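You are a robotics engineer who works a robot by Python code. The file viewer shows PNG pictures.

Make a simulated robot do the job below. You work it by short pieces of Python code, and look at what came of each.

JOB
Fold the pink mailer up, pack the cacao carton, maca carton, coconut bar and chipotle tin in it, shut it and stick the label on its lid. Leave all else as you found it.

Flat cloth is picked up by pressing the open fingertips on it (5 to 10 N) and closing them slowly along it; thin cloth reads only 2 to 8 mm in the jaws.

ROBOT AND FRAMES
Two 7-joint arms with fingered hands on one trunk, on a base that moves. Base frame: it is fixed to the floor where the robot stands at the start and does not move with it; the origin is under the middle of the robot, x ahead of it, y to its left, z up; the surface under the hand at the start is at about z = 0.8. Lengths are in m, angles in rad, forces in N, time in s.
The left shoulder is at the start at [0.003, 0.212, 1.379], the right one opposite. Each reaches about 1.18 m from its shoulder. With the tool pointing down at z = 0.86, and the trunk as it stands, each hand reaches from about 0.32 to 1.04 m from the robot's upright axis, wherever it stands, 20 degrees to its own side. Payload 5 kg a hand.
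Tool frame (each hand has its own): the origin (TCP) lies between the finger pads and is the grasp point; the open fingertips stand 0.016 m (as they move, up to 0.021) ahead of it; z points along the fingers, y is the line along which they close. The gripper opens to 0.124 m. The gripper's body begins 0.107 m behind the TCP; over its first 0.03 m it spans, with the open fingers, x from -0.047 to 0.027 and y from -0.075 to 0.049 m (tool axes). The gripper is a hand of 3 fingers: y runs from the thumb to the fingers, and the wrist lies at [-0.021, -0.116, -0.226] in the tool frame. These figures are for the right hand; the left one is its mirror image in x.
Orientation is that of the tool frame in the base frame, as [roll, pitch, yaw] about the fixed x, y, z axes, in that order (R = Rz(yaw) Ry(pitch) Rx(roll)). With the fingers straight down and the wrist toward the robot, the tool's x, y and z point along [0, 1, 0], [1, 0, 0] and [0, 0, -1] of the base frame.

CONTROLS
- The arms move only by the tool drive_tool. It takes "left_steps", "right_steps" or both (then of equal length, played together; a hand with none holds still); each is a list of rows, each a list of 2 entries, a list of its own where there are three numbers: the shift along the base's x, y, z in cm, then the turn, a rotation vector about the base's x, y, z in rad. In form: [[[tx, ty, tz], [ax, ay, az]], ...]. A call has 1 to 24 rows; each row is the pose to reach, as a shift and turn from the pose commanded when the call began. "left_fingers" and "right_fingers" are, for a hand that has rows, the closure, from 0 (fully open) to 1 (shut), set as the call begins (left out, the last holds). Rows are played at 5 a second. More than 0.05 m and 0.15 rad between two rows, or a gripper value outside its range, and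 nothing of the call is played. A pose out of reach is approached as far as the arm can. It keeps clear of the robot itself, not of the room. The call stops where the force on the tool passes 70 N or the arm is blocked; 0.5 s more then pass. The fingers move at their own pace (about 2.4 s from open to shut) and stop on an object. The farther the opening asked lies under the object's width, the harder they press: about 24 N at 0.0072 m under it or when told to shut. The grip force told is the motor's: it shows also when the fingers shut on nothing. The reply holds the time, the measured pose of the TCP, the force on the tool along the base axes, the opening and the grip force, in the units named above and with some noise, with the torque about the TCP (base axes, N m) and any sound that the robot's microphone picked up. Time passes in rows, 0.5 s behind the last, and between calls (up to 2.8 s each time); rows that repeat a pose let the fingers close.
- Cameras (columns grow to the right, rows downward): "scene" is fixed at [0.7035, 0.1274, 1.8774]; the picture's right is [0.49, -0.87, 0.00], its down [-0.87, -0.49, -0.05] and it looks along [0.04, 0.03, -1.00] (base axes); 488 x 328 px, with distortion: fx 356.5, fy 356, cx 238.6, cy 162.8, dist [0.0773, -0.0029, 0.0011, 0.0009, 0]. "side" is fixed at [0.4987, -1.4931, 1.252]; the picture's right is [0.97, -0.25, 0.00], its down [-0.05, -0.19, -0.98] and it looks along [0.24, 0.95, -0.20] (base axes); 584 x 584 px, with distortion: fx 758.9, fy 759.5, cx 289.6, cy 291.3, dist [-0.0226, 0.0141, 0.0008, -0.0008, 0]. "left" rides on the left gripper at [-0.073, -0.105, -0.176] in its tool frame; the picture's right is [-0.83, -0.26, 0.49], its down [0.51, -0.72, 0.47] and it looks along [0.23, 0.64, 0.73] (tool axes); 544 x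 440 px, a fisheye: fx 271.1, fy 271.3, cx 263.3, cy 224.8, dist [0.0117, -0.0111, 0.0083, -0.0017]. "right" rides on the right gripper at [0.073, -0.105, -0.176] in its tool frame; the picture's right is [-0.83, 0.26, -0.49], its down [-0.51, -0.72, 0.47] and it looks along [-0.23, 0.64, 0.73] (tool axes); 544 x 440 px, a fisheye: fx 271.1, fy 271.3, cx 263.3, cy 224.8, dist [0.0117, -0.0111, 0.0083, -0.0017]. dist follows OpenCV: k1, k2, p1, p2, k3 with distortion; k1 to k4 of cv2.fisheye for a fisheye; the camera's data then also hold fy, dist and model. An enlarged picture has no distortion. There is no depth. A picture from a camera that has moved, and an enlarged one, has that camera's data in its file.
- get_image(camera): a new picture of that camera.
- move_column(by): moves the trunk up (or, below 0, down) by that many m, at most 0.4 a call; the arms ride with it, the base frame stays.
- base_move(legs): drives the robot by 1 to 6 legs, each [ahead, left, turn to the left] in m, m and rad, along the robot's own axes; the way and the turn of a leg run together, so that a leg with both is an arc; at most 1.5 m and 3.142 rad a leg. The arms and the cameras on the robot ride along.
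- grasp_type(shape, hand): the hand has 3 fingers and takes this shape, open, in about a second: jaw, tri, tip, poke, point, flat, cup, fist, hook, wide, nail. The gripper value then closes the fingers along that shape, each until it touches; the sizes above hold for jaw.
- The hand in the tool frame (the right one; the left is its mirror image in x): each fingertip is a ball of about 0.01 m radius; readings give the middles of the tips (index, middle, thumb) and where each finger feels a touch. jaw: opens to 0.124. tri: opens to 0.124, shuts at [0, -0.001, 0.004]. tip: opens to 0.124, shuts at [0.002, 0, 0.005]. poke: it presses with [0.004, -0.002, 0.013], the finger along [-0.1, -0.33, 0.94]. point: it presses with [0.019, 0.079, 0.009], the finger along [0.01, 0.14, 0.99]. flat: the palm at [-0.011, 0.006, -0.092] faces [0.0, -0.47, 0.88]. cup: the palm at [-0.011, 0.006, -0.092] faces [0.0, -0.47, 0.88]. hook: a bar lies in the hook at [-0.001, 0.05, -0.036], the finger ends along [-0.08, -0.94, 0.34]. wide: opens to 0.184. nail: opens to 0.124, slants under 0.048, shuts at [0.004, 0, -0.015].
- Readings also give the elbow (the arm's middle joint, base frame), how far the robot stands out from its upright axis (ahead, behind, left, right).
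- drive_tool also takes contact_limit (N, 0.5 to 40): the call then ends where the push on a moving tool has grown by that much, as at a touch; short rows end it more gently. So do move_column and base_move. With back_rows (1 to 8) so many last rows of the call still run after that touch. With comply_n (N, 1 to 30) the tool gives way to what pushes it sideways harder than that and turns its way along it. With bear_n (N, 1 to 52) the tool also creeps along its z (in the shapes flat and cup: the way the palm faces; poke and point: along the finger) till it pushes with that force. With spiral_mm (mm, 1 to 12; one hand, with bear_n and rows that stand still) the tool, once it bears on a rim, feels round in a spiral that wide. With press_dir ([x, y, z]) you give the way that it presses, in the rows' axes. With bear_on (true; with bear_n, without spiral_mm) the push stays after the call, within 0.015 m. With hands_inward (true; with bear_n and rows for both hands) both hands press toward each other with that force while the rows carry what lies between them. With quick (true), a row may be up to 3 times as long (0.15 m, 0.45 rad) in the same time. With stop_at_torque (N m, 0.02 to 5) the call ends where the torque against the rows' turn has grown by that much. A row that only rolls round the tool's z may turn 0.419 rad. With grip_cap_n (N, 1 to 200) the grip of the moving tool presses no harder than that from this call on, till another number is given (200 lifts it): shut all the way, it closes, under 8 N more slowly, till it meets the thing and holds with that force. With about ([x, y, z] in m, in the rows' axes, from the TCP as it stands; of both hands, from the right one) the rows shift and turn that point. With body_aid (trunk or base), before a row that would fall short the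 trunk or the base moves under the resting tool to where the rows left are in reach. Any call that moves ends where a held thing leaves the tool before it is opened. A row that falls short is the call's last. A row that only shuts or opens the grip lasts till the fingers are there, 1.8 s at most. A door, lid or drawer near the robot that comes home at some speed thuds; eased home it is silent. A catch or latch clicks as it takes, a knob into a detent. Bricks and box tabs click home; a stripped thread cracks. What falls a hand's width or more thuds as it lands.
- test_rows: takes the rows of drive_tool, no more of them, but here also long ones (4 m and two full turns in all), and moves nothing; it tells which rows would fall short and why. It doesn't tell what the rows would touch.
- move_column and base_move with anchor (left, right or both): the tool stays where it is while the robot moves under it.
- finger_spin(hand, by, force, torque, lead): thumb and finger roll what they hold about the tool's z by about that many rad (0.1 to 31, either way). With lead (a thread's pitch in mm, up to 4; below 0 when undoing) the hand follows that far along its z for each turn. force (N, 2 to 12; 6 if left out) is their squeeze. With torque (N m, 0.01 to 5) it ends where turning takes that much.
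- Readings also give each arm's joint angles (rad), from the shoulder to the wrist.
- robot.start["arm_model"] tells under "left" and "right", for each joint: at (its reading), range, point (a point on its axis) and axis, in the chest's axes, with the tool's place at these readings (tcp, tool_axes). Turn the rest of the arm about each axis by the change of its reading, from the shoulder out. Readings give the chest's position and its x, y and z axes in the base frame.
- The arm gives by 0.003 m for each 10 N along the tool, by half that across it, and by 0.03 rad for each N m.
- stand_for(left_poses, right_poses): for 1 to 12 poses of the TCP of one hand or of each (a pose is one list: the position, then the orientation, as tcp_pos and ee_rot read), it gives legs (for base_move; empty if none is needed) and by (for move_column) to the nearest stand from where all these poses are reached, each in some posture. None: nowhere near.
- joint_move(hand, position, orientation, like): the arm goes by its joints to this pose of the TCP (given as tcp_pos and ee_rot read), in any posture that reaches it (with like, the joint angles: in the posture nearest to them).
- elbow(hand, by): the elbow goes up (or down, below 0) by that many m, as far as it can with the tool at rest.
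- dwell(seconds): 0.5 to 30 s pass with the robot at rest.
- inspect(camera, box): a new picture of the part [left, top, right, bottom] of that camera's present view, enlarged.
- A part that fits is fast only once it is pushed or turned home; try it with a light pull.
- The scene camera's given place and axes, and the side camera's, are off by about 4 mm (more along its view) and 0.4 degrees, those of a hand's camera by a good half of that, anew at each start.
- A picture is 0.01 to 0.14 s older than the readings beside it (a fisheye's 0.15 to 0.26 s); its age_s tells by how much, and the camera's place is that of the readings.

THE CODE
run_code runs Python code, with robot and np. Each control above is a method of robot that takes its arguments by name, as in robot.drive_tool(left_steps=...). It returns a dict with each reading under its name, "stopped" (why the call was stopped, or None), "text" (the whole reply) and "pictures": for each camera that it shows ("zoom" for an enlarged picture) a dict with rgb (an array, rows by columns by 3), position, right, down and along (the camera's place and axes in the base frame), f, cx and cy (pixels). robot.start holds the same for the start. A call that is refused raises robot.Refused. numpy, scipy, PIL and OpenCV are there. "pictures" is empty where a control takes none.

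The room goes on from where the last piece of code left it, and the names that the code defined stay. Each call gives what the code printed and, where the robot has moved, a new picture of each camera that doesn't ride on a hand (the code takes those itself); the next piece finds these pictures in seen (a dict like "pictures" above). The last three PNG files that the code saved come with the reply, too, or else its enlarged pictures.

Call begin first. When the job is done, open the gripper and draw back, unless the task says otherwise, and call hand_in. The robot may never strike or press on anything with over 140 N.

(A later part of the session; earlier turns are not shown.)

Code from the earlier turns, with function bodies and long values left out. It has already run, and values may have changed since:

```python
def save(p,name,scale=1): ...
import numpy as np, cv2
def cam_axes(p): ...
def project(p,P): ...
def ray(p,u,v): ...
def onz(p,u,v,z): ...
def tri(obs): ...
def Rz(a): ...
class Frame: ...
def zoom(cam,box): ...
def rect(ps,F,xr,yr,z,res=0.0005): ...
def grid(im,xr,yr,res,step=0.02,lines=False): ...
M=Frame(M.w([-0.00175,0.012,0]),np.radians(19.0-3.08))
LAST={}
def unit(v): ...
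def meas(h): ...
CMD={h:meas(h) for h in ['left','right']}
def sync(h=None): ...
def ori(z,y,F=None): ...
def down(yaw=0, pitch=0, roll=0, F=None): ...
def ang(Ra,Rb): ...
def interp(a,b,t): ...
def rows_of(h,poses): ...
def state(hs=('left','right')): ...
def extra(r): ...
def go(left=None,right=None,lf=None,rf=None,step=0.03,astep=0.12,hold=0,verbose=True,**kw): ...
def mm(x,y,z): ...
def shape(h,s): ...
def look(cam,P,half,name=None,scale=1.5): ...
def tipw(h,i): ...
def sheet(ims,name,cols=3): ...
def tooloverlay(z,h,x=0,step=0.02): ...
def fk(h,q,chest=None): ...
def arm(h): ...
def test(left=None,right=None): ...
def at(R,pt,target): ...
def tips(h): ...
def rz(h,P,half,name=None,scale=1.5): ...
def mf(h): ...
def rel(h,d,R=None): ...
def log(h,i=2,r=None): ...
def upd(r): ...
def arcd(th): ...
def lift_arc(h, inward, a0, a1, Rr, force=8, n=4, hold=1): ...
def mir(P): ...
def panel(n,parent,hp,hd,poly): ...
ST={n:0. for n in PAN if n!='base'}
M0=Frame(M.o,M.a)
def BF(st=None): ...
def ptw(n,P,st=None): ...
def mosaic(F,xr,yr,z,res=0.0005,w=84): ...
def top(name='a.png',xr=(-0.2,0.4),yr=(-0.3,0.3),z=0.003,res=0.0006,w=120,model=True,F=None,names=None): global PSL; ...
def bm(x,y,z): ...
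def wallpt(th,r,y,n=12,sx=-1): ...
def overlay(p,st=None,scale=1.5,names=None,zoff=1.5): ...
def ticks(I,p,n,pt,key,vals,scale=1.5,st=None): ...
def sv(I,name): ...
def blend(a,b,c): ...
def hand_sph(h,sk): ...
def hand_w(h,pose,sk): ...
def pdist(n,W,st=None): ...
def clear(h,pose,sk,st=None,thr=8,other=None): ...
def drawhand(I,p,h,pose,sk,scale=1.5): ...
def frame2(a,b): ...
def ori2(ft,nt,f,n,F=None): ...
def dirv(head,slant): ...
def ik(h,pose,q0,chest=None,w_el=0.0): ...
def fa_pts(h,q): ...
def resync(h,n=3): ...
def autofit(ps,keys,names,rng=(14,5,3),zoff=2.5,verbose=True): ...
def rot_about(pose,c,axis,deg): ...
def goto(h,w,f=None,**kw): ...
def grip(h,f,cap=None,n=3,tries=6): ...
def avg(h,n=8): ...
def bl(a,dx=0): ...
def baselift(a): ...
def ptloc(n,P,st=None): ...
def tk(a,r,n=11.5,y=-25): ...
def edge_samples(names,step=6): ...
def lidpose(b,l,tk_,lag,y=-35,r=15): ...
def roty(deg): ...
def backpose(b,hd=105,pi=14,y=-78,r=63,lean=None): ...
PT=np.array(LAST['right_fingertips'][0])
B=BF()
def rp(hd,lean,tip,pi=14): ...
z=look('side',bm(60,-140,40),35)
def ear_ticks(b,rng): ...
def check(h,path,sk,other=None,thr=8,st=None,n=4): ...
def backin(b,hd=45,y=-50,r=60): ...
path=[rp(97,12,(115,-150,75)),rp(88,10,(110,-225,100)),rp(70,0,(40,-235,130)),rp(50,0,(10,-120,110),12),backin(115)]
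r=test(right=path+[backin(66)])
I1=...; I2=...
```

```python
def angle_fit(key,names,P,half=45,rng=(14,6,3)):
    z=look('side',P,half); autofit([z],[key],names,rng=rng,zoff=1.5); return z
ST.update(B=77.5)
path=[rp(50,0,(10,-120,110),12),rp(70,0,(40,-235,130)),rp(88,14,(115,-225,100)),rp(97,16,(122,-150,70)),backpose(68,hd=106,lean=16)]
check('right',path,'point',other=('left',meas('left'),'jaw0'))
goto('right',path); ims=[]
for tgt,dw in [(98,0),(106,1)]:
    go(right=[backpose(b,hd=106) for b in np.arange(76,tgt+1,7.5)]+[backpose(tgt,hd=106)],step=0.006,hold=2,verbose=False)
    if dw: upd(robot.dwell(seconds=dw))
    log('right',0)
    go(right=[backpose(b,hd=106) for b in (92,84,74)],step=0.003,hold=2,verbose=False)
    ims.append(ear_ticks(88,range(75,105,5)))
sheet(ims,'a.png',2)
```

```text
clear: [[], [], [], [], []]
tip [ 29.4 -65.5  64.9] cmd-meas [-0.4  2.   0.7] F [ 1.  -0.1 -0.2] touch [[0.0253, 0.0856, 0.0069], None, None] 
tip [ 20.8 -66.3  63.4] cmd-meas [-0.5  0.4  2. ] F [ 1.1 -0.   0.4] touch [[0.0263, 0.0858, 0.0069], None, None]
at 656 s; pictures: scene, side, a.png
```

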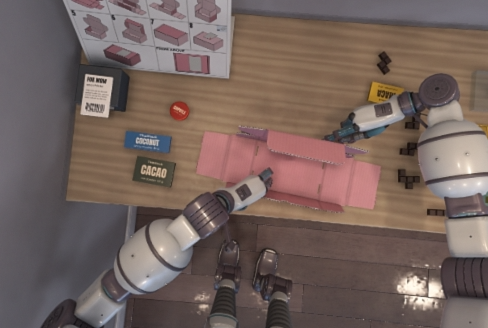

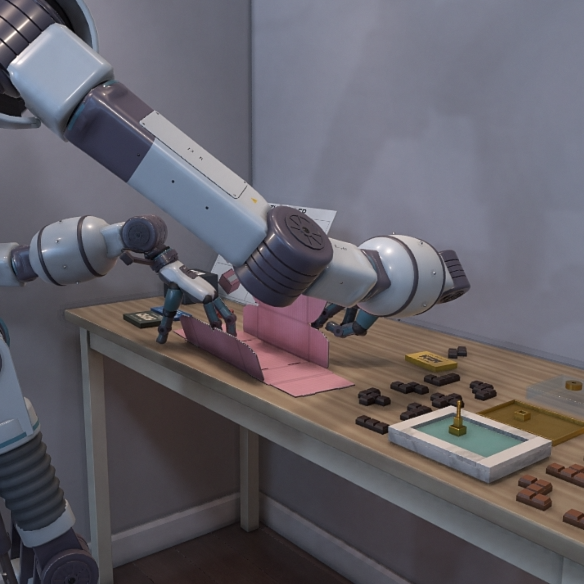

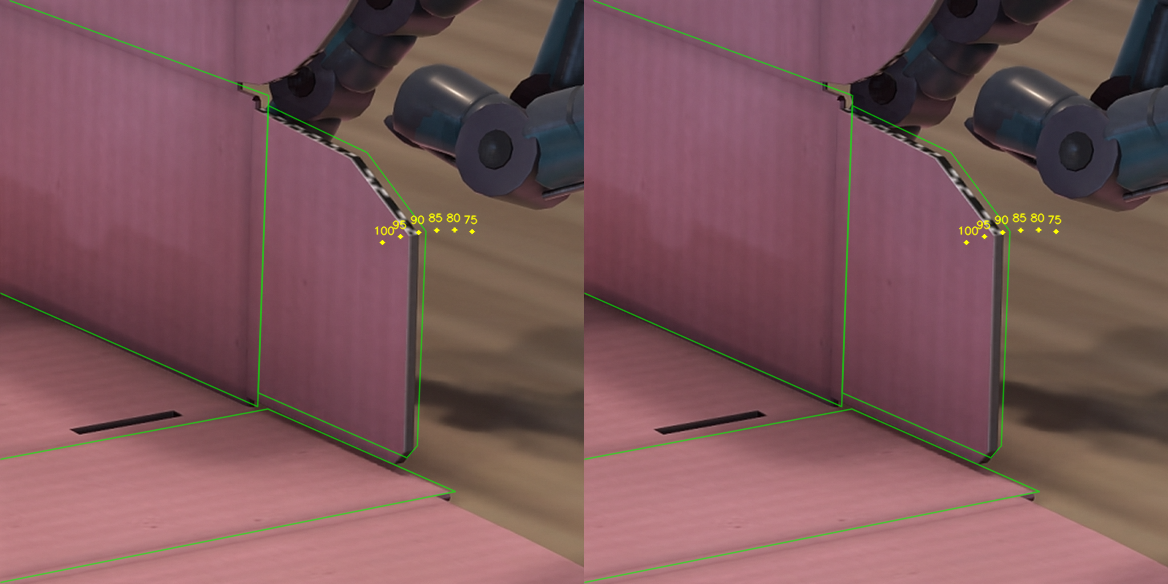

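```python
ST.update(B=90.3,lid=0)
goto('right',[rp(97,12,(115,-150,75)),rp(88,8,(105,-230,100)),rp(65,0,(20,-240,120))])
go(left=rel('left',[0,0,12]),step=0.004,verbose=False); resync('left')
LH=down(-88,1,F=B)
path=[rel('left',[0,0,100]),(bm(-20,135,125),down(-75,F=B)),(bm(8,120,100),LH),(bm(8,120,35),LH)]
check('left',path,'jaw0',thr=10)
goto('left',path); arm('left')
r=go(left=(bm(8,120,8),LH),step=0.003,contact_limit=3,verbose=False)
r=go(left=(None,None),hold=10,bear_n=24,bear_on=True); tips('left')
PSL=mosaic(M,(-0.13,0.1),(-0.28,0.29),0.003,w=140)
autofit(PSL,['x','y','yaw'],['IL','IR','SR']); B=BF()
def frontout(f,hd=35,y=-50,r=62): return at(down(hd,14,F=B),PT,wallpt(f,r,y,12.5))
def earpt(e,sx,sy,r=54,z=45,n=12):
    t=np.radians(e); d=np.array([-sx*np.sin(t),sy*np.cos(t)]); nn=np.array([sx*np.cos(t),sy*np.sin(t)])
    p=np.array([sx*71.5,sy*105])+d*r+nn*n; return bm(p[0],p[1],z)
for f in (62,75,100,120): print(f,clear('right',frontout(f),'point',dict(ST,F=max(f,71)),other=('left',meas('left'),'jaw0')),clear('left',meas('left'),'jaw0',dict(ST,F=max(f,71))))
def earF(e,h='right'):
    s=-1 if h=='right' else 1; return at(down(-s*(45+max(e,0)*0.25),14,F=B),PT*[-s,1,1],earpt(e,-1,s))
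def earB(e,h='right'):
    s=-1 if h=='right' else 1; return at(down(-s*(108-max(e,0)*0.22),14,F=B),PT*[-s,1,1],earpt(e,1,s))
for e in (-15,0,30,60,90,118): print(e,clear('right',earB(e),'point',dict(ST,F=89,eBR=max(e,0))),clear('right',earF(e),'point',dict(ST,F=89,eBR=92,eFR=max(e,0))))
```

```text
clear: [[], [], [], [['table:t3 21']]]
left elbow [-404.  480.  197.] wrist [-31. 249. 259.]
  > left_mean force: [-2.21, 3.37, 21.01]
  > left_still pressing with: 24
  > left_touch: [-, [0.011, 0.0758, 0.0157], [-0.0038, -0.0775, 0.0095]]
  > right_mean force: [-0.02, 0.15, 0.04]
left M [-45.2 129.6  14.7] err [0. 0. 0.] 0.000 F [-2.5  5.8 22.4] w 0.1161 g 0.1 q [ 0.34  0.61 -0.5   1.87  1.19 -1.32 -0.95]
left tips M [[-49.0, 58.2, 12.8], [-24.5, 59.3, 12.8], [-49.4, 202.4, 10.1]]
fit {'x': -47.79, 'y': 13.21, 'yaw': 2.02} n 81 med 0.05
62 [] ['base:m3 -0', 'SL:t3 -3', 'TL:t3 -3', 'IL:t3 -2', 'table:t3 -0']
75 ['F:i3 1'] ['base:m3 -0', 'SL:t3 -3', 'TL:t3 -3', 'IL:t3 -2', 'table:t3 -0']
100 ['F:i3 1'] ['base:m3 -0', 'SL:t3 -3', 'TL:t3 -3', 'IL:t3 -2', 'table:t3 -0']
120 ['F:i3 1'] ['base:m3 -0', 'SL:t3 -3', 'TL:t3 -3', 'IL:t3 -2', 'table:t3 -0']
-15 [] []
0 ['eBR:i3 0'] ['eFR:i3 -0']
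30 ['eBR:i3 0'] ['eFR:i3 -1']
60 ['eBR:i3 -0'] ['eFR:i3 -1']
90 ['eBR:i3 -0'] ['eFR:i3 -0']
118 ['eBR:i3 -0', 'dR:palm 8'] ['eFR:i3 0']
at 675 s; pictures: scene, side, 641_zoom.png, 642_zoom.png, 643_zoom.png
```

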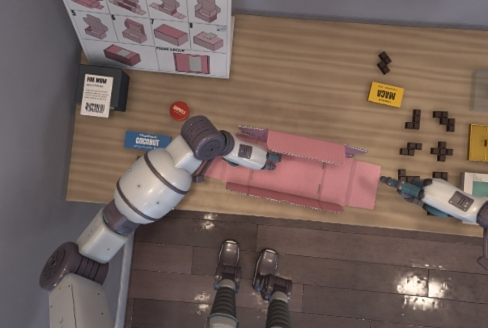

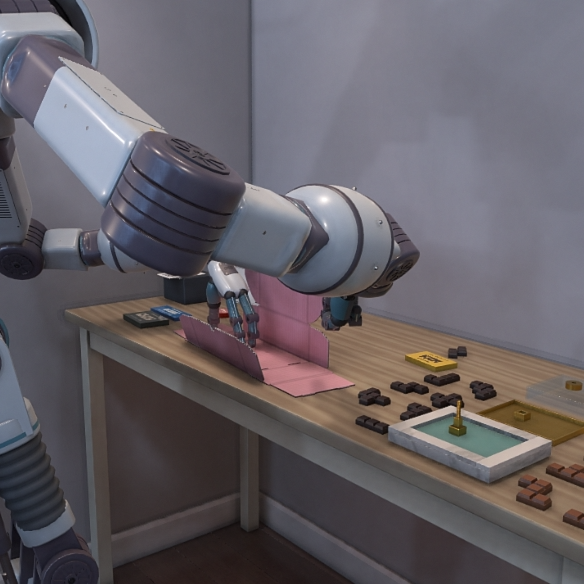

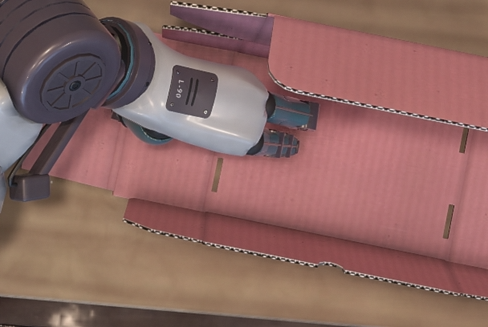

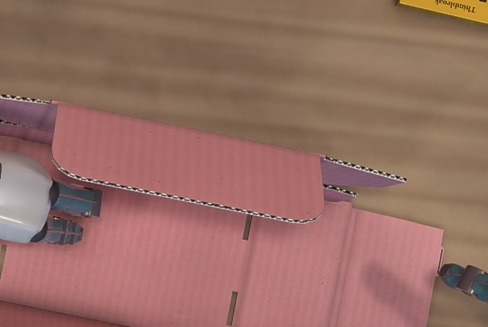

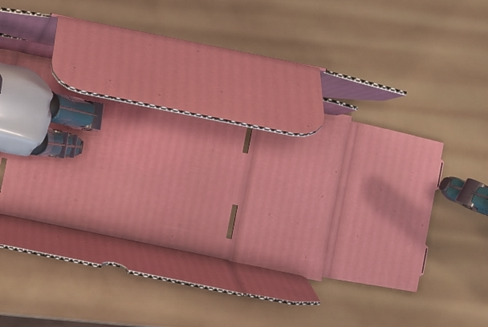

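```python
from scipy import ndimage as ndi
def slotfit(ps=None,verbose=True):
    global B
    Bf=BF(); ps=ps or mosaic(Bf,(-0.07,0.07),(-0.125,0.125),0.002,w=90); A=[];Q=[]
    for a in (1,-1):
        for b in (1,-1):
            c=np.array([a*0.03775,b*0.10175]); xr=(c[0]-0.03,c[0]+0.03); yr=(c[1]-0.015,c[1]+0.015); res=0.00025
            im=rect(ps,Bf,xr,yr,0.002,res).astype(float); sm=im.sum(2)/3+1
            m=((im[...,1]-im[...,2])/sm>0.08)&((im[...,0]-im[...,1])/sm<0.33); lab,n=ndi.label(ndi.binary_opening(m,iterations=1))
            for k in range(1,n+1):
                ii,jj=np.where(lab==k); L=(ii.max()-ii.min())*res; Wd=len(ii)*res*res/max(L,1e-4)
                if 0.026<L<0.032 and 0.0015<Wd<0.006: A.append(c); Q.append([xr[1]-(ii.max()+ii.min())/2*res,yr[1]-jj.mean()*res])
    if len(A)<2: print('slots: too few',len(A)); return
    A=np.array(A);Q=np.array(Q); a0=A-A.mean(0); q0=Q-Q.mean(0); th=np.arctan2((a0[:,0]*q0[:,1]-a0[:,1]*q0[:,0]).sum(),(a0*q0).sum())
    t=Q.mean(0)-Rz(th)[:2,:2]@A.mean(0); o=M0.l(Bf.w([t[0],t[1],0]))*1000
    ST.update(x=float(o[0]),y=float(o[1]),yaw=ST['yaw']+float(np.degrees(th))); B=BF()
    if verbose: print('slots',len(A),{k:round(ST[k],2) for k in('x','y','yaw')})
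slotfit()
path=[rp(50,0,(-60,-225,125)),rp(35,0,(-130,-120,120)),rp(35,0,(-125,-50,70)),frontout(58)]
check('right',path,'point',other=('left',meas('left'),'jaw0')); r=test(right=path+[frontout(120)])
def fticks(f,rng):
    ST['F']=f; z=look('side',bm(-70,-140,40),35); return ticks(overlay(z,scale=1,names=['F','eFR','SR']),z,'eFR',(-131,-172),'F',rng,scale=1)
if 'every row' in r['text']:
    goto('right',path); arm('right')
    go(right=[frontout(f) for f in (70,80,90,100,110,119)],step=0.008,hold=3,verbose=False); log('right',0)
    upd(robot.dwell(seconds=1)); log('right',0); I1=fticks(119,range(105,135,5))
    go(right=[frontout(f) for f in (110,100,90,76)],step=0.004,hold=3,verbose=False); log('right',0)
    I2=fticks(89,range(75,105,5)); sheet([I1,I2],'a.png',2)
```

```text
slots 2 {'x': -48.0, 'y': 8.73, 'yaw': 2.09}
clear: [[], [], [], []]
every row is in reach
right fingertips at the last pose, as now bent (base frame): [[0.772, -0.048, 0.861], [0.738, -0.148, 0.908], [0.741, -0.083, 0.883]]
right elbow [-659. -520.  241.] wrist [-331. -223.  220.]
tip [-99.8 -41.   61.4] cmd-meas [ 1.2 -1.5 -0.9] F [-3.4 -0.8 -0.1] touch [[0.0134, 0.087, 0.0071], None, None] 
tip [-99.7 -40.9  61.6] cmd-meas [ 1.1 -1.6 -1. ] F [-3.1  0.2  0.2] touch [[0.0141, 0.0868, 0.0067], None, None] 
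tip [-145.3  -44.8   56.6] cmd-meas [ 0.3 -1.   0.6] F [-0.1 -0.   0.1] touch None
at 698 s; pictures: scene, side, a.png
```

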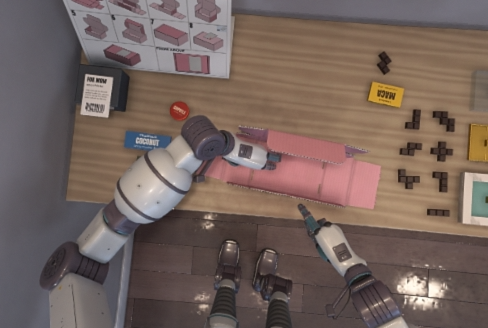

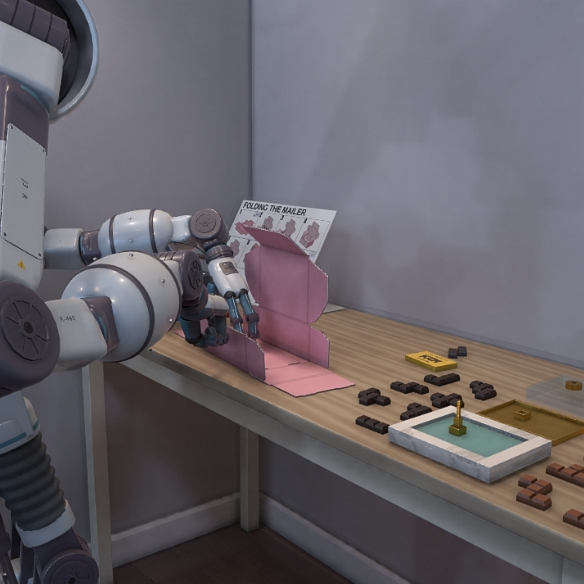

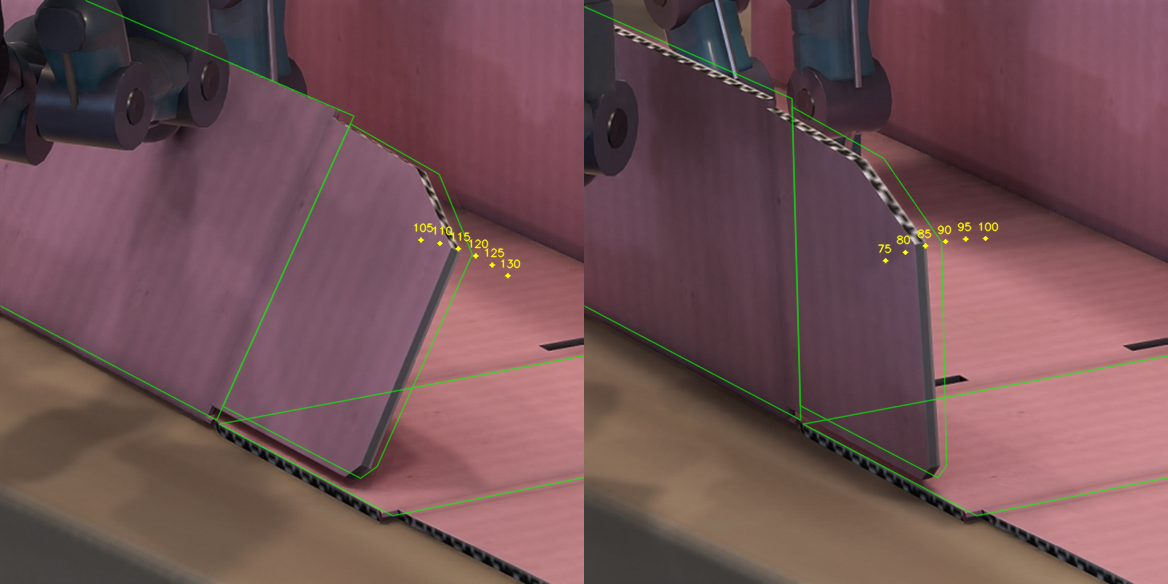

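```python
go(right=[frontout(f) for f in (85,100,110,122)],step=0.008,hold=3,verbose=False); upd(robot.dwell(seconds=1)); log('right',0)
go(right=[frontout(f) for f in (110,100,90,76)],step=0.004,hold=3,verbose=False)
I1=fticks(89,range(75,105,5))
path=[rp(40,0,(-115,-110,55)),earF(-22)]
check('right',path,'point'); goto('right',path)
go(right=[earF(e) for e in range(-10,119,8)],step=0.01,hold=3,verbose=False); log('right',0)
upd(robot.dwell(seconds=2)); log('right',0); ST['eFR']=116
I2=overlay(look('scene',bm(-40,-100,50),35),scale=1.2,names=['F','eFR','base'])
go(right=[earF(e) for e in (108,98,88,78,66)],step=0.005,hold=2,verbose=False); ST['eFR']=90
I3=overlay(look('scene',bm(-40,-100,50),35),scale=1.2,names=['F','eFR','base'])
sheet([I1,I2,I3],'a.png',3)
```

```text
tip [-97.  -41.3  60.7] cmd-meas [ 2.1 -1.7 -0.2] F [-2.6  0.2  0.8] touch [[0.0135, 0.0865, 0.0071], None, None] 
clear: [[], []]
tip [-63.4 -84.7  43.5] cmd-meas [-0.4  1.4  0.4] F [ 0.4 -0.7  0.3] touch [[0.0247, 0.0839, 0.0083], None, None] 
tip [-61.9 -82.5  44. ] cmd-meas [-0.7  1.4  0.3] F [ 0.1 -1.  -0.1] touch [[0.0241, 0.0863, 0.0068], None, None]
at 726 s; pictures: scene, side, a.png
```

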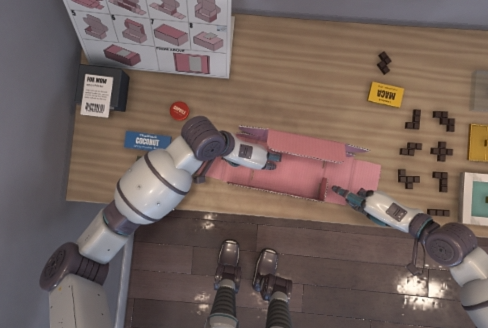

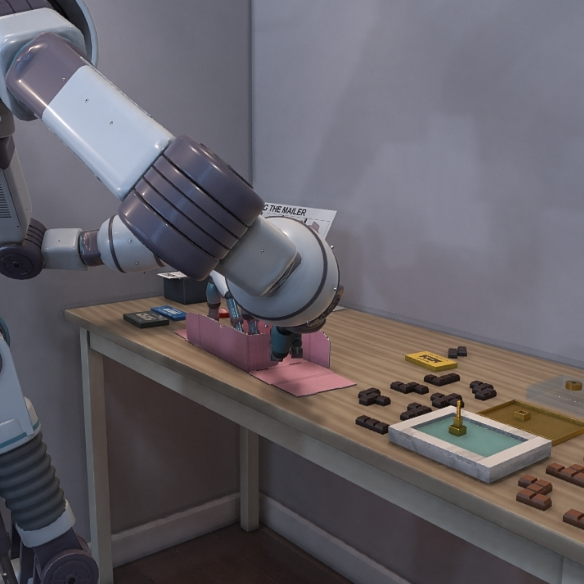

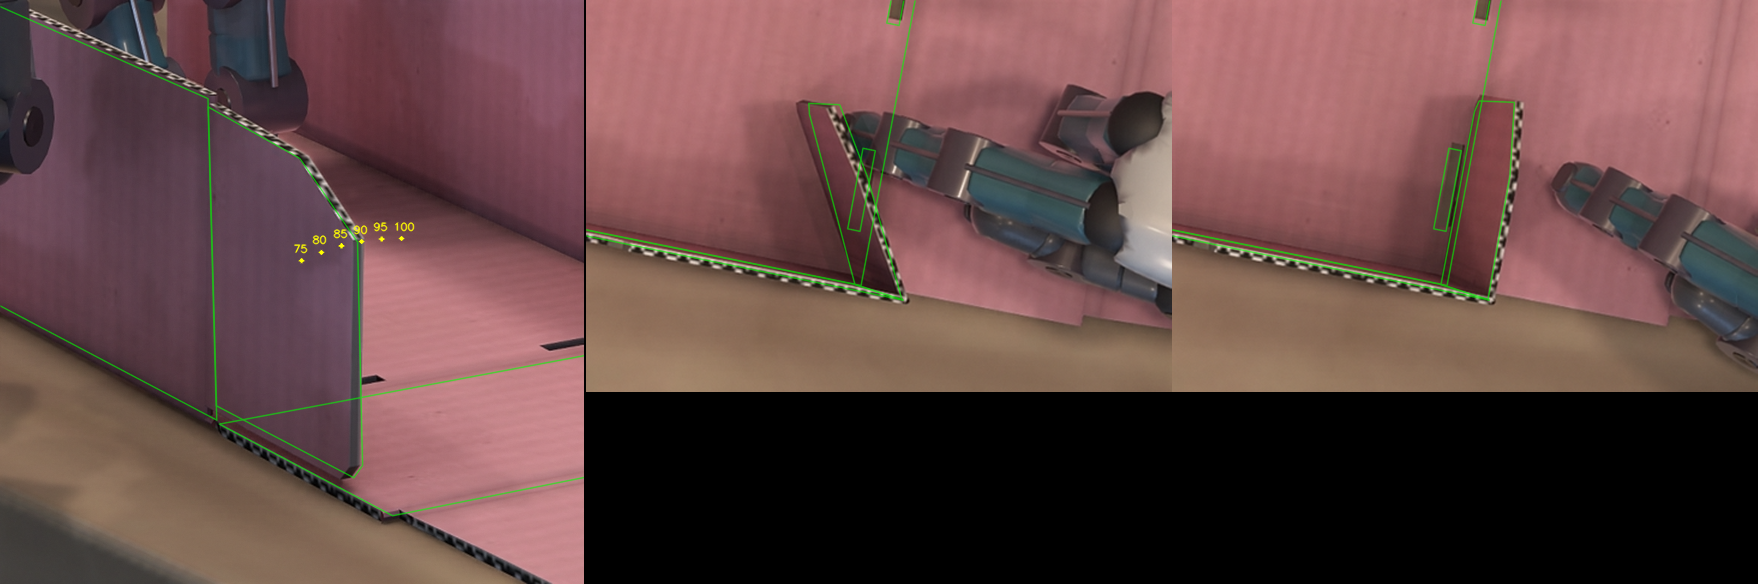

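```python
ST.update(F=90,eFR=89)
path=[rp(70,0,(0,-200,55)),rp(90,0,(60,-215,50)),rp(104,0,(105,-200,48)),earB(-22)]
check('right',path,'point'); r=test(right=path+[earB(50),earB(118)])
if 'every row' in r['text']:
    goto('right',path)
    go(right=[earB(e) for e in range(-10,122,8)]+[earB(120)],step=0.01,hold=3,verbose=False); log('right',0)
    upd(robot.dwell(seconds=2)); log('right',0); ST['eBR']=118
    I2=overlay(look('left',bm(40,-100,40),60),scale=1.2,names=['B','eBR','base'])
    go(right=[earB(e) for e in (108,98,88,78,66)],step=0.005,hold=2,verbose=False); ST['eBR']=90
    goto('right',[rp(85,0,(20,-200,70)),rp(70,0,(0,-260,130))])
    I3=overlay(look('scene',bm(0,-100,50),40),scale=1.2,names=['B','eBR','eFR','base'])
    I4=overlay(look('right',bm(0,-100,40),70),scale=1.2,names=['B','eBR','eFR','base'])
    sheet([I2,I3,I4],'a.png',3)
```

```text
clear: [[], [], [], []]
every row is in reach
right fingertips at the last pose, as now bent (base frame): [[0.851, -0.066, 0.844], [0.902, -0.158, 0.891], [0.855, -0.112, 0.865]]
tip [-26.9 -79.3  44.1] cmd-meas [0.8 0.1 0.3] F [-0.3 -0.4  0.4] touch [[0.0141, 0.0867, 0.0072], None, None] 
tip [-26.5 -79.2  43.8] cmd-meas [ 0.8 -0.   0.3] F [-0.2 -0.7  0.2] touch [[0.014, 0.0876, 0.0071], None, None]
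at 752 s; pictures: scene, side, a.png
```

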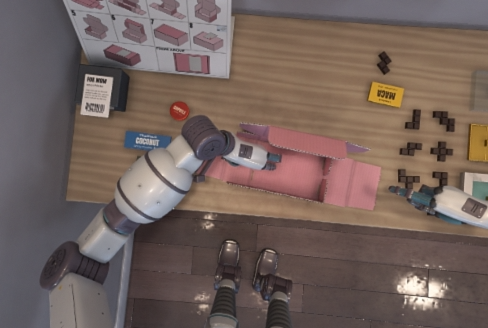

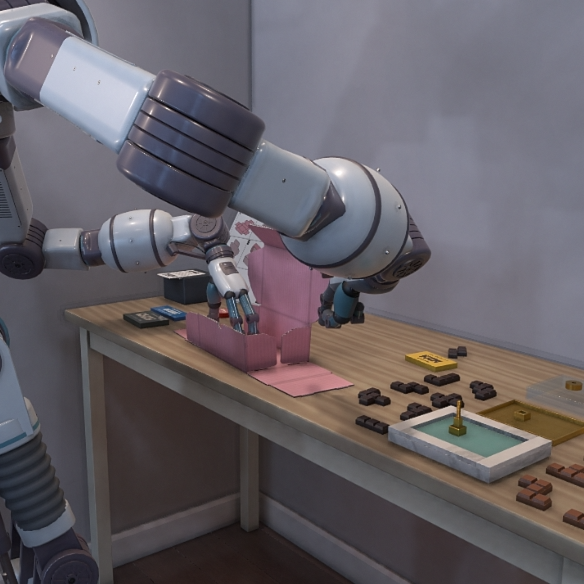

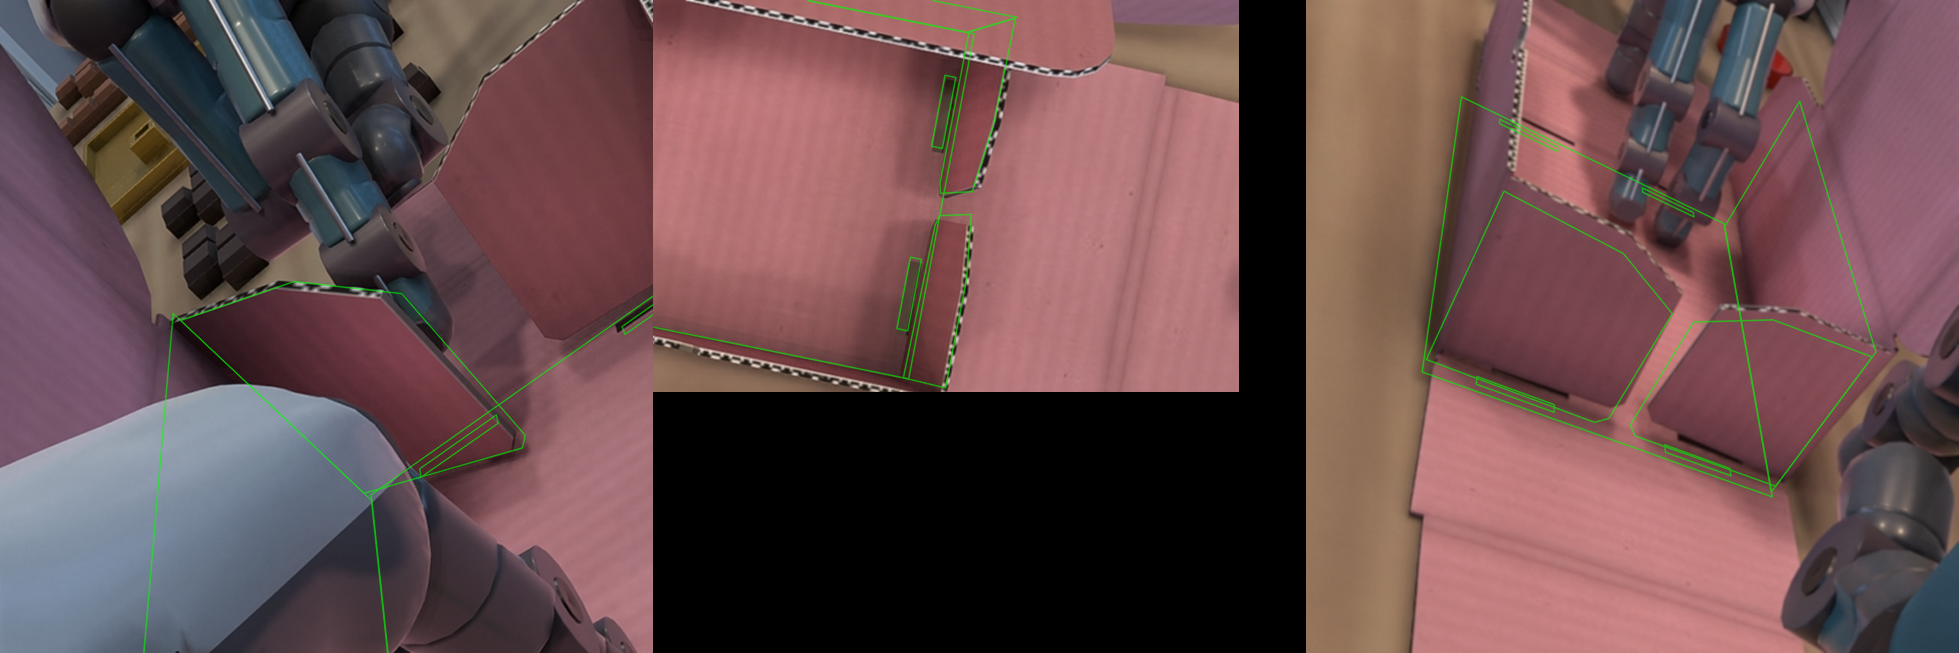

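```python
NW=np.array([-0.427,0.904,0])
def arm(h):
    p,R_,pts,axs=fk(h,LAST[h+'_joint angles']); print(h,'elbow',(M.l(pts[3])*1000).round(0),'wrist',(M.l(pts[5])*1000).round(0),'q',np.round(LAST[h+'_joint angles'],2),('wall gap %.0f'%((0.36-max(NW@pts[3],NW@pts[5])-0.08)*1000)) if h=='left' else '')
def hold_on(h,pose,N=24,zlow=8):
    p,Rr=pose; p0=p.copy(); p0[2]=0.8+0.034; goto(h,(p0,Rr)); p1=p.copy(); p1[2]=0.8+zlow/1000
    go(**{h:(p1,Rr)},step=0.003,contact_limit=3,verbose=False); go(**{h:(None,None)},hold=10,bear_n=N,bear_on=True,verbose=False); tips(h); print(LAST.get(h+'_touch'))
def release(h):
    go(**{h:rel(h,[0,0,12])},step=0.004,verbose=False); resync(h)
ST.update(eBR=90,eFR=89)
shape('right','jaw'); grip('right',0.0); arm('right')
release('left'); path=[rel('left',[0,0,95]),(bm(-20,270,130),down(-70,F=B))]; check('left',path,'jaw0'); goto('left',path); arm('left')
slotfit()
RH=down(88,1,F=B); path=[(bm(0,-150,140),RH),(bm(0,-120,110),RH),(bm(0,-120,35),RH)]; check('right',path,'jaw0'); goto('right',path[:2]); arm('right')
hold_on('right',path[2])
shape('left','point'); upd(robot.dwell(seconds=1.5)); PTL=np.array(LAST['left_fingertips'][0]); print(PTL)
top('b.png',xr=(-0.2,0.15),w=110)
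```

```text
> left_still pressing with: 24
  > left_touch: [-, [0.0116, 0.0742, 0.0167], [-0.0061, -0.079, 0.0105]]
right jaw [[0.0078, 0.0712, 0.004], [-0.0156, 0.067, 0.0061], [0.0042, -0.0654, 0.0039]] 0.1152
right grip 0.1223 0.0 [[0.0078, 0.0712, 0.004], [-0.0161, 0.0724, 0.0052], [0.0004, -0.0725, 0.003]] None
right elbow [-460. -662.  446.] wrist [ -76. -495.  303.] q [ 0.39  1.31 -0.69  1.87  2.09 -0.77 -1.28] 
clear: [[['tuck:palm 7']], []]
STOP stopped in row 10 (left hand): the arm was blocked (forearm on something outside); the commanded pose is now the measured one
left elbow [-448.  551.  246.] wrist [-74. 336. 349.] q [ 0.26  0.8  -0.3   2.09  1.28 -1.36 -0.71] wall gap 10
slots 4 {'x': -49.24, 'y': 8.39, 'yaw': 1.51}
clear: [[], [], [['table:t3 21']]]
right elbow [-320. -561.  330.] wrist [ -26. -230.  334.] q [ 0.74  0.89 -0.95  2.    1.44 -1.11 -0.75] 
right tips M [[-51.0, -39.9, 14.8], [-28.1, -38.6, 14.8], [-44.8, -183.6, 10.5]]
[None, [-0.0109, 0.0743, 0.0162], [0.0014, -0.0769, 0.0098]]
  > right_still pressing with: 24
  > right_touch: [-, [-0.0108, 0.0763, 0.0148], [0.0039, -0.0785, 0.01]]
  > the left forearm leant on something, up to 11 N
  > stops so far: 1
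left point [[-0.019, 0.0774, 0.0023], [0.0142, -0.0086, -0.067], [-0.0241, 0.0403, -0.0327]] 0.0002
[-0.019   0.076   0.0001]
at 791 s; pictures: scene, side, b.png
```

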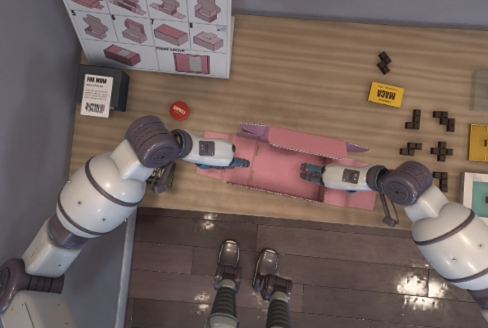

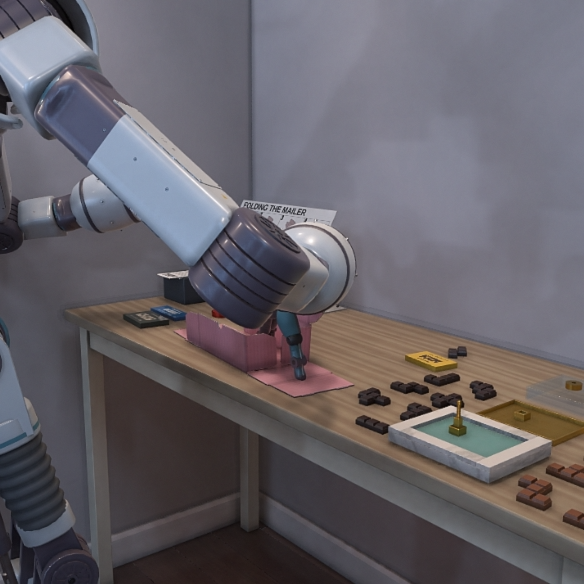

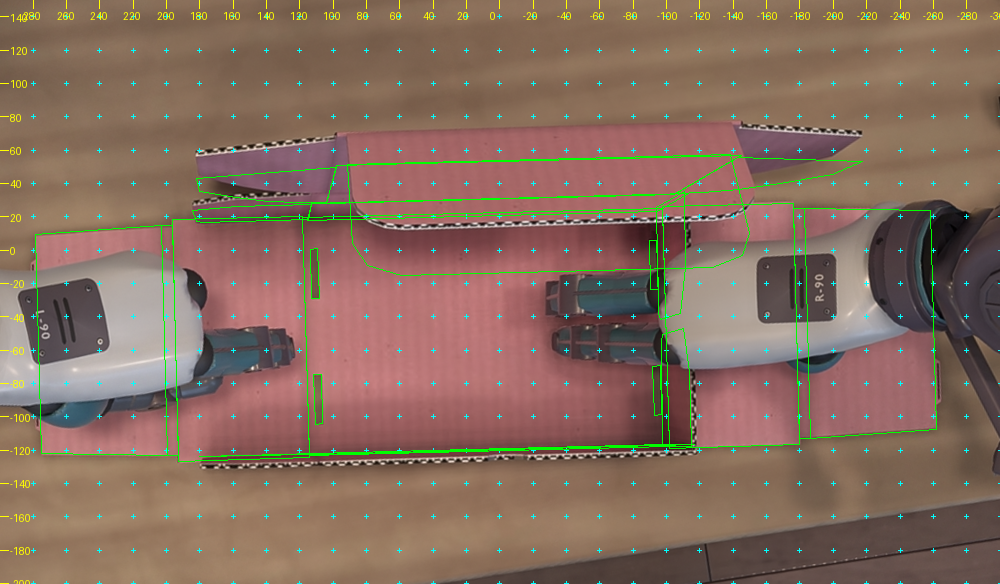

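```python
def wallgap():
    p,R_,pts,axs=fk('left',LAST['left_joint angles']); return (0.35-max(NW@pts[3],NW@pts[5])-0.08)*1000
def arm(h):
    p,R_,pts,axs=fk(h,LAST[h+'_joint angles']); print(h,'elbow',(M.l(pts[3])*1000).round(0),'wrist',(M.l(pts[5])*1000).round(0),'q',np.round(LAST[h+'_joint angles'],2),('wall gap %.0f'%wallgap()) if h=='left' else '')
r=upd(robot.elbow(hand='left',by=-0.05)); extra(r); arm('left')
release('right'); goto('right',[rel('right',[0,0,90]),(bm(-30,-200,140),down(70,F=B))]); arm('right')
resync('left'); goto('left',(bm(-30,270,140),down(-55,F=B))); arm('left')
print(clear('left',(meas('left')[0]+M.wv([-0.11,-0.08,0]),meas('left')[1]),'point',thr=20))
r=upd(robot.base_move(legs=[[-0.11,-0.08,0]])); extra(r); print(r['robot x, y, heading'])
upd(robot.dwell(seconds=1)); sync(); arm('left'); arm('right')
```

```text
> right_still pressing with: 24
  > right_touch: [-, [-0.0106, 0.0736, 0.0155], [0.0035, -0.0789, 0.0098]]
  > the left forearm leant on something, up to 11 N
  > stops so far: 1
left elbow [-457.  503.  201.] wrist [-74. 337. 349.] q [ 0.22  0.65 -0.17  2.09  1.21 -1.51 -0.76] wall gap 46
right elbow [-397. -628.  390.] wrist [ -88. -311.  366.] q [ 0.61  1.13 -0.83  2.15  1.37 -0.96 -0.47] 
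left elbow [-530.  518.  207.] wrist [-138.  385.  365.] q [ 0.02  0.68  0.04  2.21  1.09 -1.43 -0.5 ] wall gap 19
[]
  > stops so far: 1
[0.2562, -0.23, 0.279]
left elbow [-638.  439.  207.] wrist [-247.  305.  365.] q [ 0.02  0.68  0.04  2.21  1.09 -1.43 -0.49] wall gap 80
right elbow [-506. -708.  390.] wrist [-198. -390.  366.] q [ 0.61  1.13 -0.83  2.15  1.37 -0.96 -0.47]
at 811 s; pictures: scene, side
```

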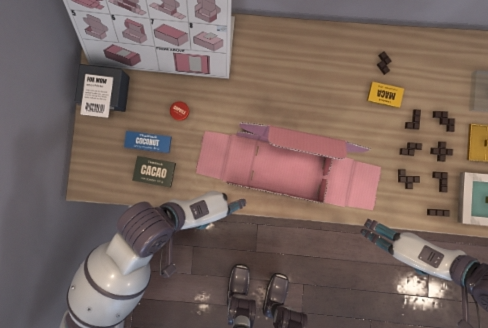

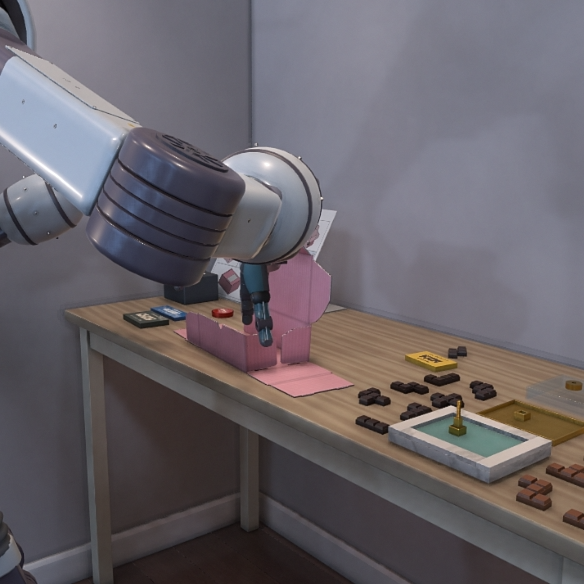

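```python
_go=go
def go(left=None,right=None,**kw):
    # split left-arm moves into short pieces and keep the elbow off the room's wall
    if left is None or right is not None or 'bear_n' in kw or 'contact_limit' in kw: return _go(left=left,right=right,**kw)
    w=[left] if isinstance(left,tuple) else list(left)
    w=[(p if p is not None else CMD['left'][0],R_ if R_ is not None else CMD['left'][1]) for p,R_ in w]
    W=[]; prev=CMD['left']
    for t in w:
        k=max(1,int(np.ceil(max(np.linalg.norm(t[0]-prev[0])/0.05,ang(t[1],prev[1])/0.2)))); W+=[interp(prev,t,(j+1)/k) for j in range(k)]; prev=t
    hold=kw.pop('hold',0); i=0
    while i<len(W):
        g=wallgap()
        if g<45:
            upd(robot.elbow(hand='left',by=-0.04)); print('elbow lowered; gap %.0f -> %.0f'%(g,wallgap())); g=wallgap()
            if g<15 and not kw.get('_force'): print('too near the wall'); LAST['stopped']='wall'; return LAST
        budget=max(0.04,(g-30)/1000*0.8); j=i; prev=CMD['left']; s=0
        while j<len(W):
            s+=np.linalg.norm(W[j][0]-prev[0])+0.25*ang(W[j][1],prev[1]); prev=W[j]
            if s>budget and j>i: break
            j+=1
        r=_go(left=W[i:j],hold=hold if j==len(W) else 0,**{k:v for k,v in kw.items() if k!='_force'}); i=j
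        if r['stopped']: break
    return r
slotfit(); ST['B']=85
PSL=mosaic(M,(-0.05,0.1),(-0.22,0.22),0.003,w=120); autofit(PSL,['B'],['dL','dR','eBL'],zoff=1.5)
RH=down(88,1,F=B); path=[(bm(-30,-170,140),down(80,F=B)),(bm(0,-120,115),RH),(bm(0,-120,35),RH)]; check('right',path,'jaw0'); goto('right',path[:2]); arm('right')
hold_on('right',path[2]); slotfit()
def lp(hd,tip,pi=14): return at(down(hd,pi,F=B),PTL,bm(*tip))
def earF(e,h='left'): return at(down(-(45+max(e,0)*0.25),14,F=B),PTL,earpt(e,-1,1))
def earB(e,h='left'): return at(down(-(108-max(e,0)*0.22),14,F=B),PTL,earpt(e,1,1)+B.wv([0.004*np.cos(np.radians(min(max(e,0),90))),0,0]))
path=[lp(-45,(-125,170,110)),earF(-24)]; check('left',path,'point'); r=test(left=path+[earF(60),earF(118)])
if 'every row' in r['text']:
    goto('left',path); arm('left')
    go(left=[earF(e) for e in range(-10,122,8)]+[earF(120)],step=0.01,hold=3,verbose=False); log('left',0); arm('left')
    upd(robot.dwell(seconds=2)); log('left',0); ST['eFL']=118
    I2=overlay(look('scene',bm(-40,100,50),35),scale=1.2,names=['F','eFL','base'])
    go(left=[earF(e) for e in (108,98,88,78,66)],step=0.005,hold=2,verbose=False); ST['eFL']=90
    I3=overlay(look('scene',bm(-40,100,50),35),scale=1.2,names=['F','eFL','base'])
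    sheet([I2,I3],'a.png',2)
```

```text
slots 4 {'x': -49.0, 'y': 8.6, 'yaw': 1.59}
fit {'B': 87.21} n 62 med 1.37
clear: [[], [], [['table:t3 21']]]
right elbow [-340. -541.  302.] wrist [ -26. -230.  340.] q [ 0.88  0.62 -0.96  1.71  1.4  -1.2  -0.77] 
right tips M [[-53.7, -39.4, 11.9], [-31.3, -38.3, 11.9], [-46.6, -183.1, 9.9]]
[None, [-0.0119, 0.0744, 0.0157], [0.0029, -0.079, 0.011]]
slots 3 {'x': -49.29, 'y': 8.67, 'yaw': 1.38}
clear: [[], []]
every row is in reach
left fingertips at the last pose, as now bent (base frame): [[0.761, 0.096, 0.846], [0.735, 0.198, 0.892], [0.733, 0.133, 0.868]]
left elbow [-745.  366.  170.] wrist [-305.  351.  217.] q [-0.22  0.49  0.18  2.05  1.12 -1.06 -0.79] wall gap 134
tip [-68.8  95.4  45. ] cmd-meas [-0.3  0.3  0.2] F [0.2 1.1 0.1] touch [[-0.0249, 0.0851, 0.0076], None, None] 
left elbow [-539.  384.  180.] wrist [-100.  338.  218.] q [ 0.28  0.55 -0.13  1.64  1.38 -1.34 -1.17] wall gap 149
tip [-69.1  96.1  44.4] cmd-meas [-0.4  0.4  0.1] F [0.3 0.9 0. ] touch [[-0.0255, 0.0832, 0.0078], None, None]
at 852 s; pictures: scene, side, a.png
```

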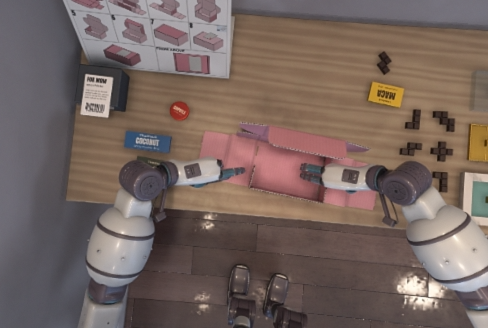

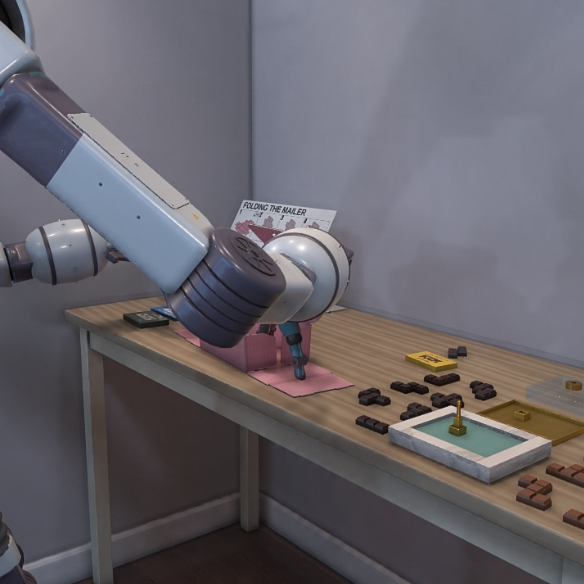

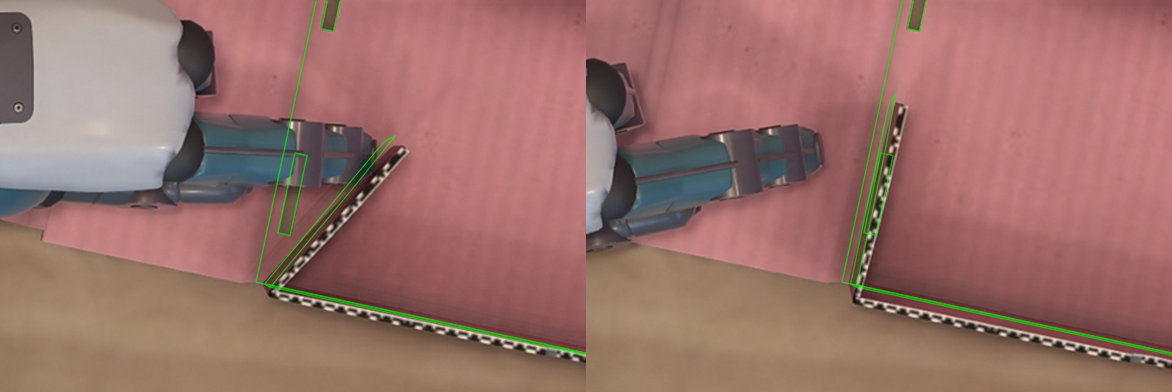

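```python
ST.update(eFL=91,F=86.5,B=85)
path=[lp(-70,(0,200,55)),lp(-90,(60,215,50)),lp(-104,(108,200,48)),earB(-22)]
check('left',path,'point'); r=test(left=path+[earB(50),earB(118)])
for P in path[1:]: q=ik('left',P,np.array(LAST['left_joint angles'])); print(q[3].round(),q[4].round())
if 'every row' in r['text']:
    goto('left',path); arm('left')
    go(left=[earB(e) for e in range(-10,122,8)]+[earB(120)],step=0.01,hold=3,verbose=False); log('left',0)
    upd(robot.dwell(seconds=2)); log('left',0); ST['eBL']=118
    I2=overlay(look('scene',bm(40,100,50),35),scale=1.2,names=['B','eBL','base'])
    go(left=[earB(e) for e in (108,98,88,78,66)],step=0.005,hold=2,verbose=False); ST['eBL']=90
    goto('left',[lp(-85,(20,200,70)),lp(-75,(0,230,100))])
    I3=overlay(look('scene',bm(0,100,50),40),scale=1.2,names=['B','eBL','eFL','base','F'])
    I4=overlay(look('left',bm(0,100,40),80),scale=1.2,names=['B','eBL','eFL','base'])
    sheet([I2,I3,I4],'a.png',3)
```

```text
clear: [[], [], [], []]
every row is in reach
left fingertips at the last pose, as now bent (base frame): [[0.796, 0.106, 0.845], [0.783, 0.21, 0.892], [0.772, 0.147, 0.868]]
[-394.  380.  248.] [ 40. 467. 222.]
[-261.  311.  344.] [146. 437. 220.]
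[-255.  286.  336.] [161. 381. 217.]
left elbow [-259.  298.  338.] wrist [160. 383. 220.] q [ 1.05  0.37 -0.42  0.47  1.36 -1.77 -2.02] wall gap 264
tip [-33.   96.3  47. ] cmd-meas [ 0.4 -0.8 -1. ] F [-0.4  0.7 -0.1] touch [[-0.0144, 0.0858, 0.0073], None, None] 
tip [-33.1  96.2  45.7] cmd-meas [ 0.2 -0.9 -0.9] F [-0.1  0.6 -0.1] touch [[-0.0143, 0.0869, 0.0068], None, None]
at 888 s; pictures: scene, side, a.png
```

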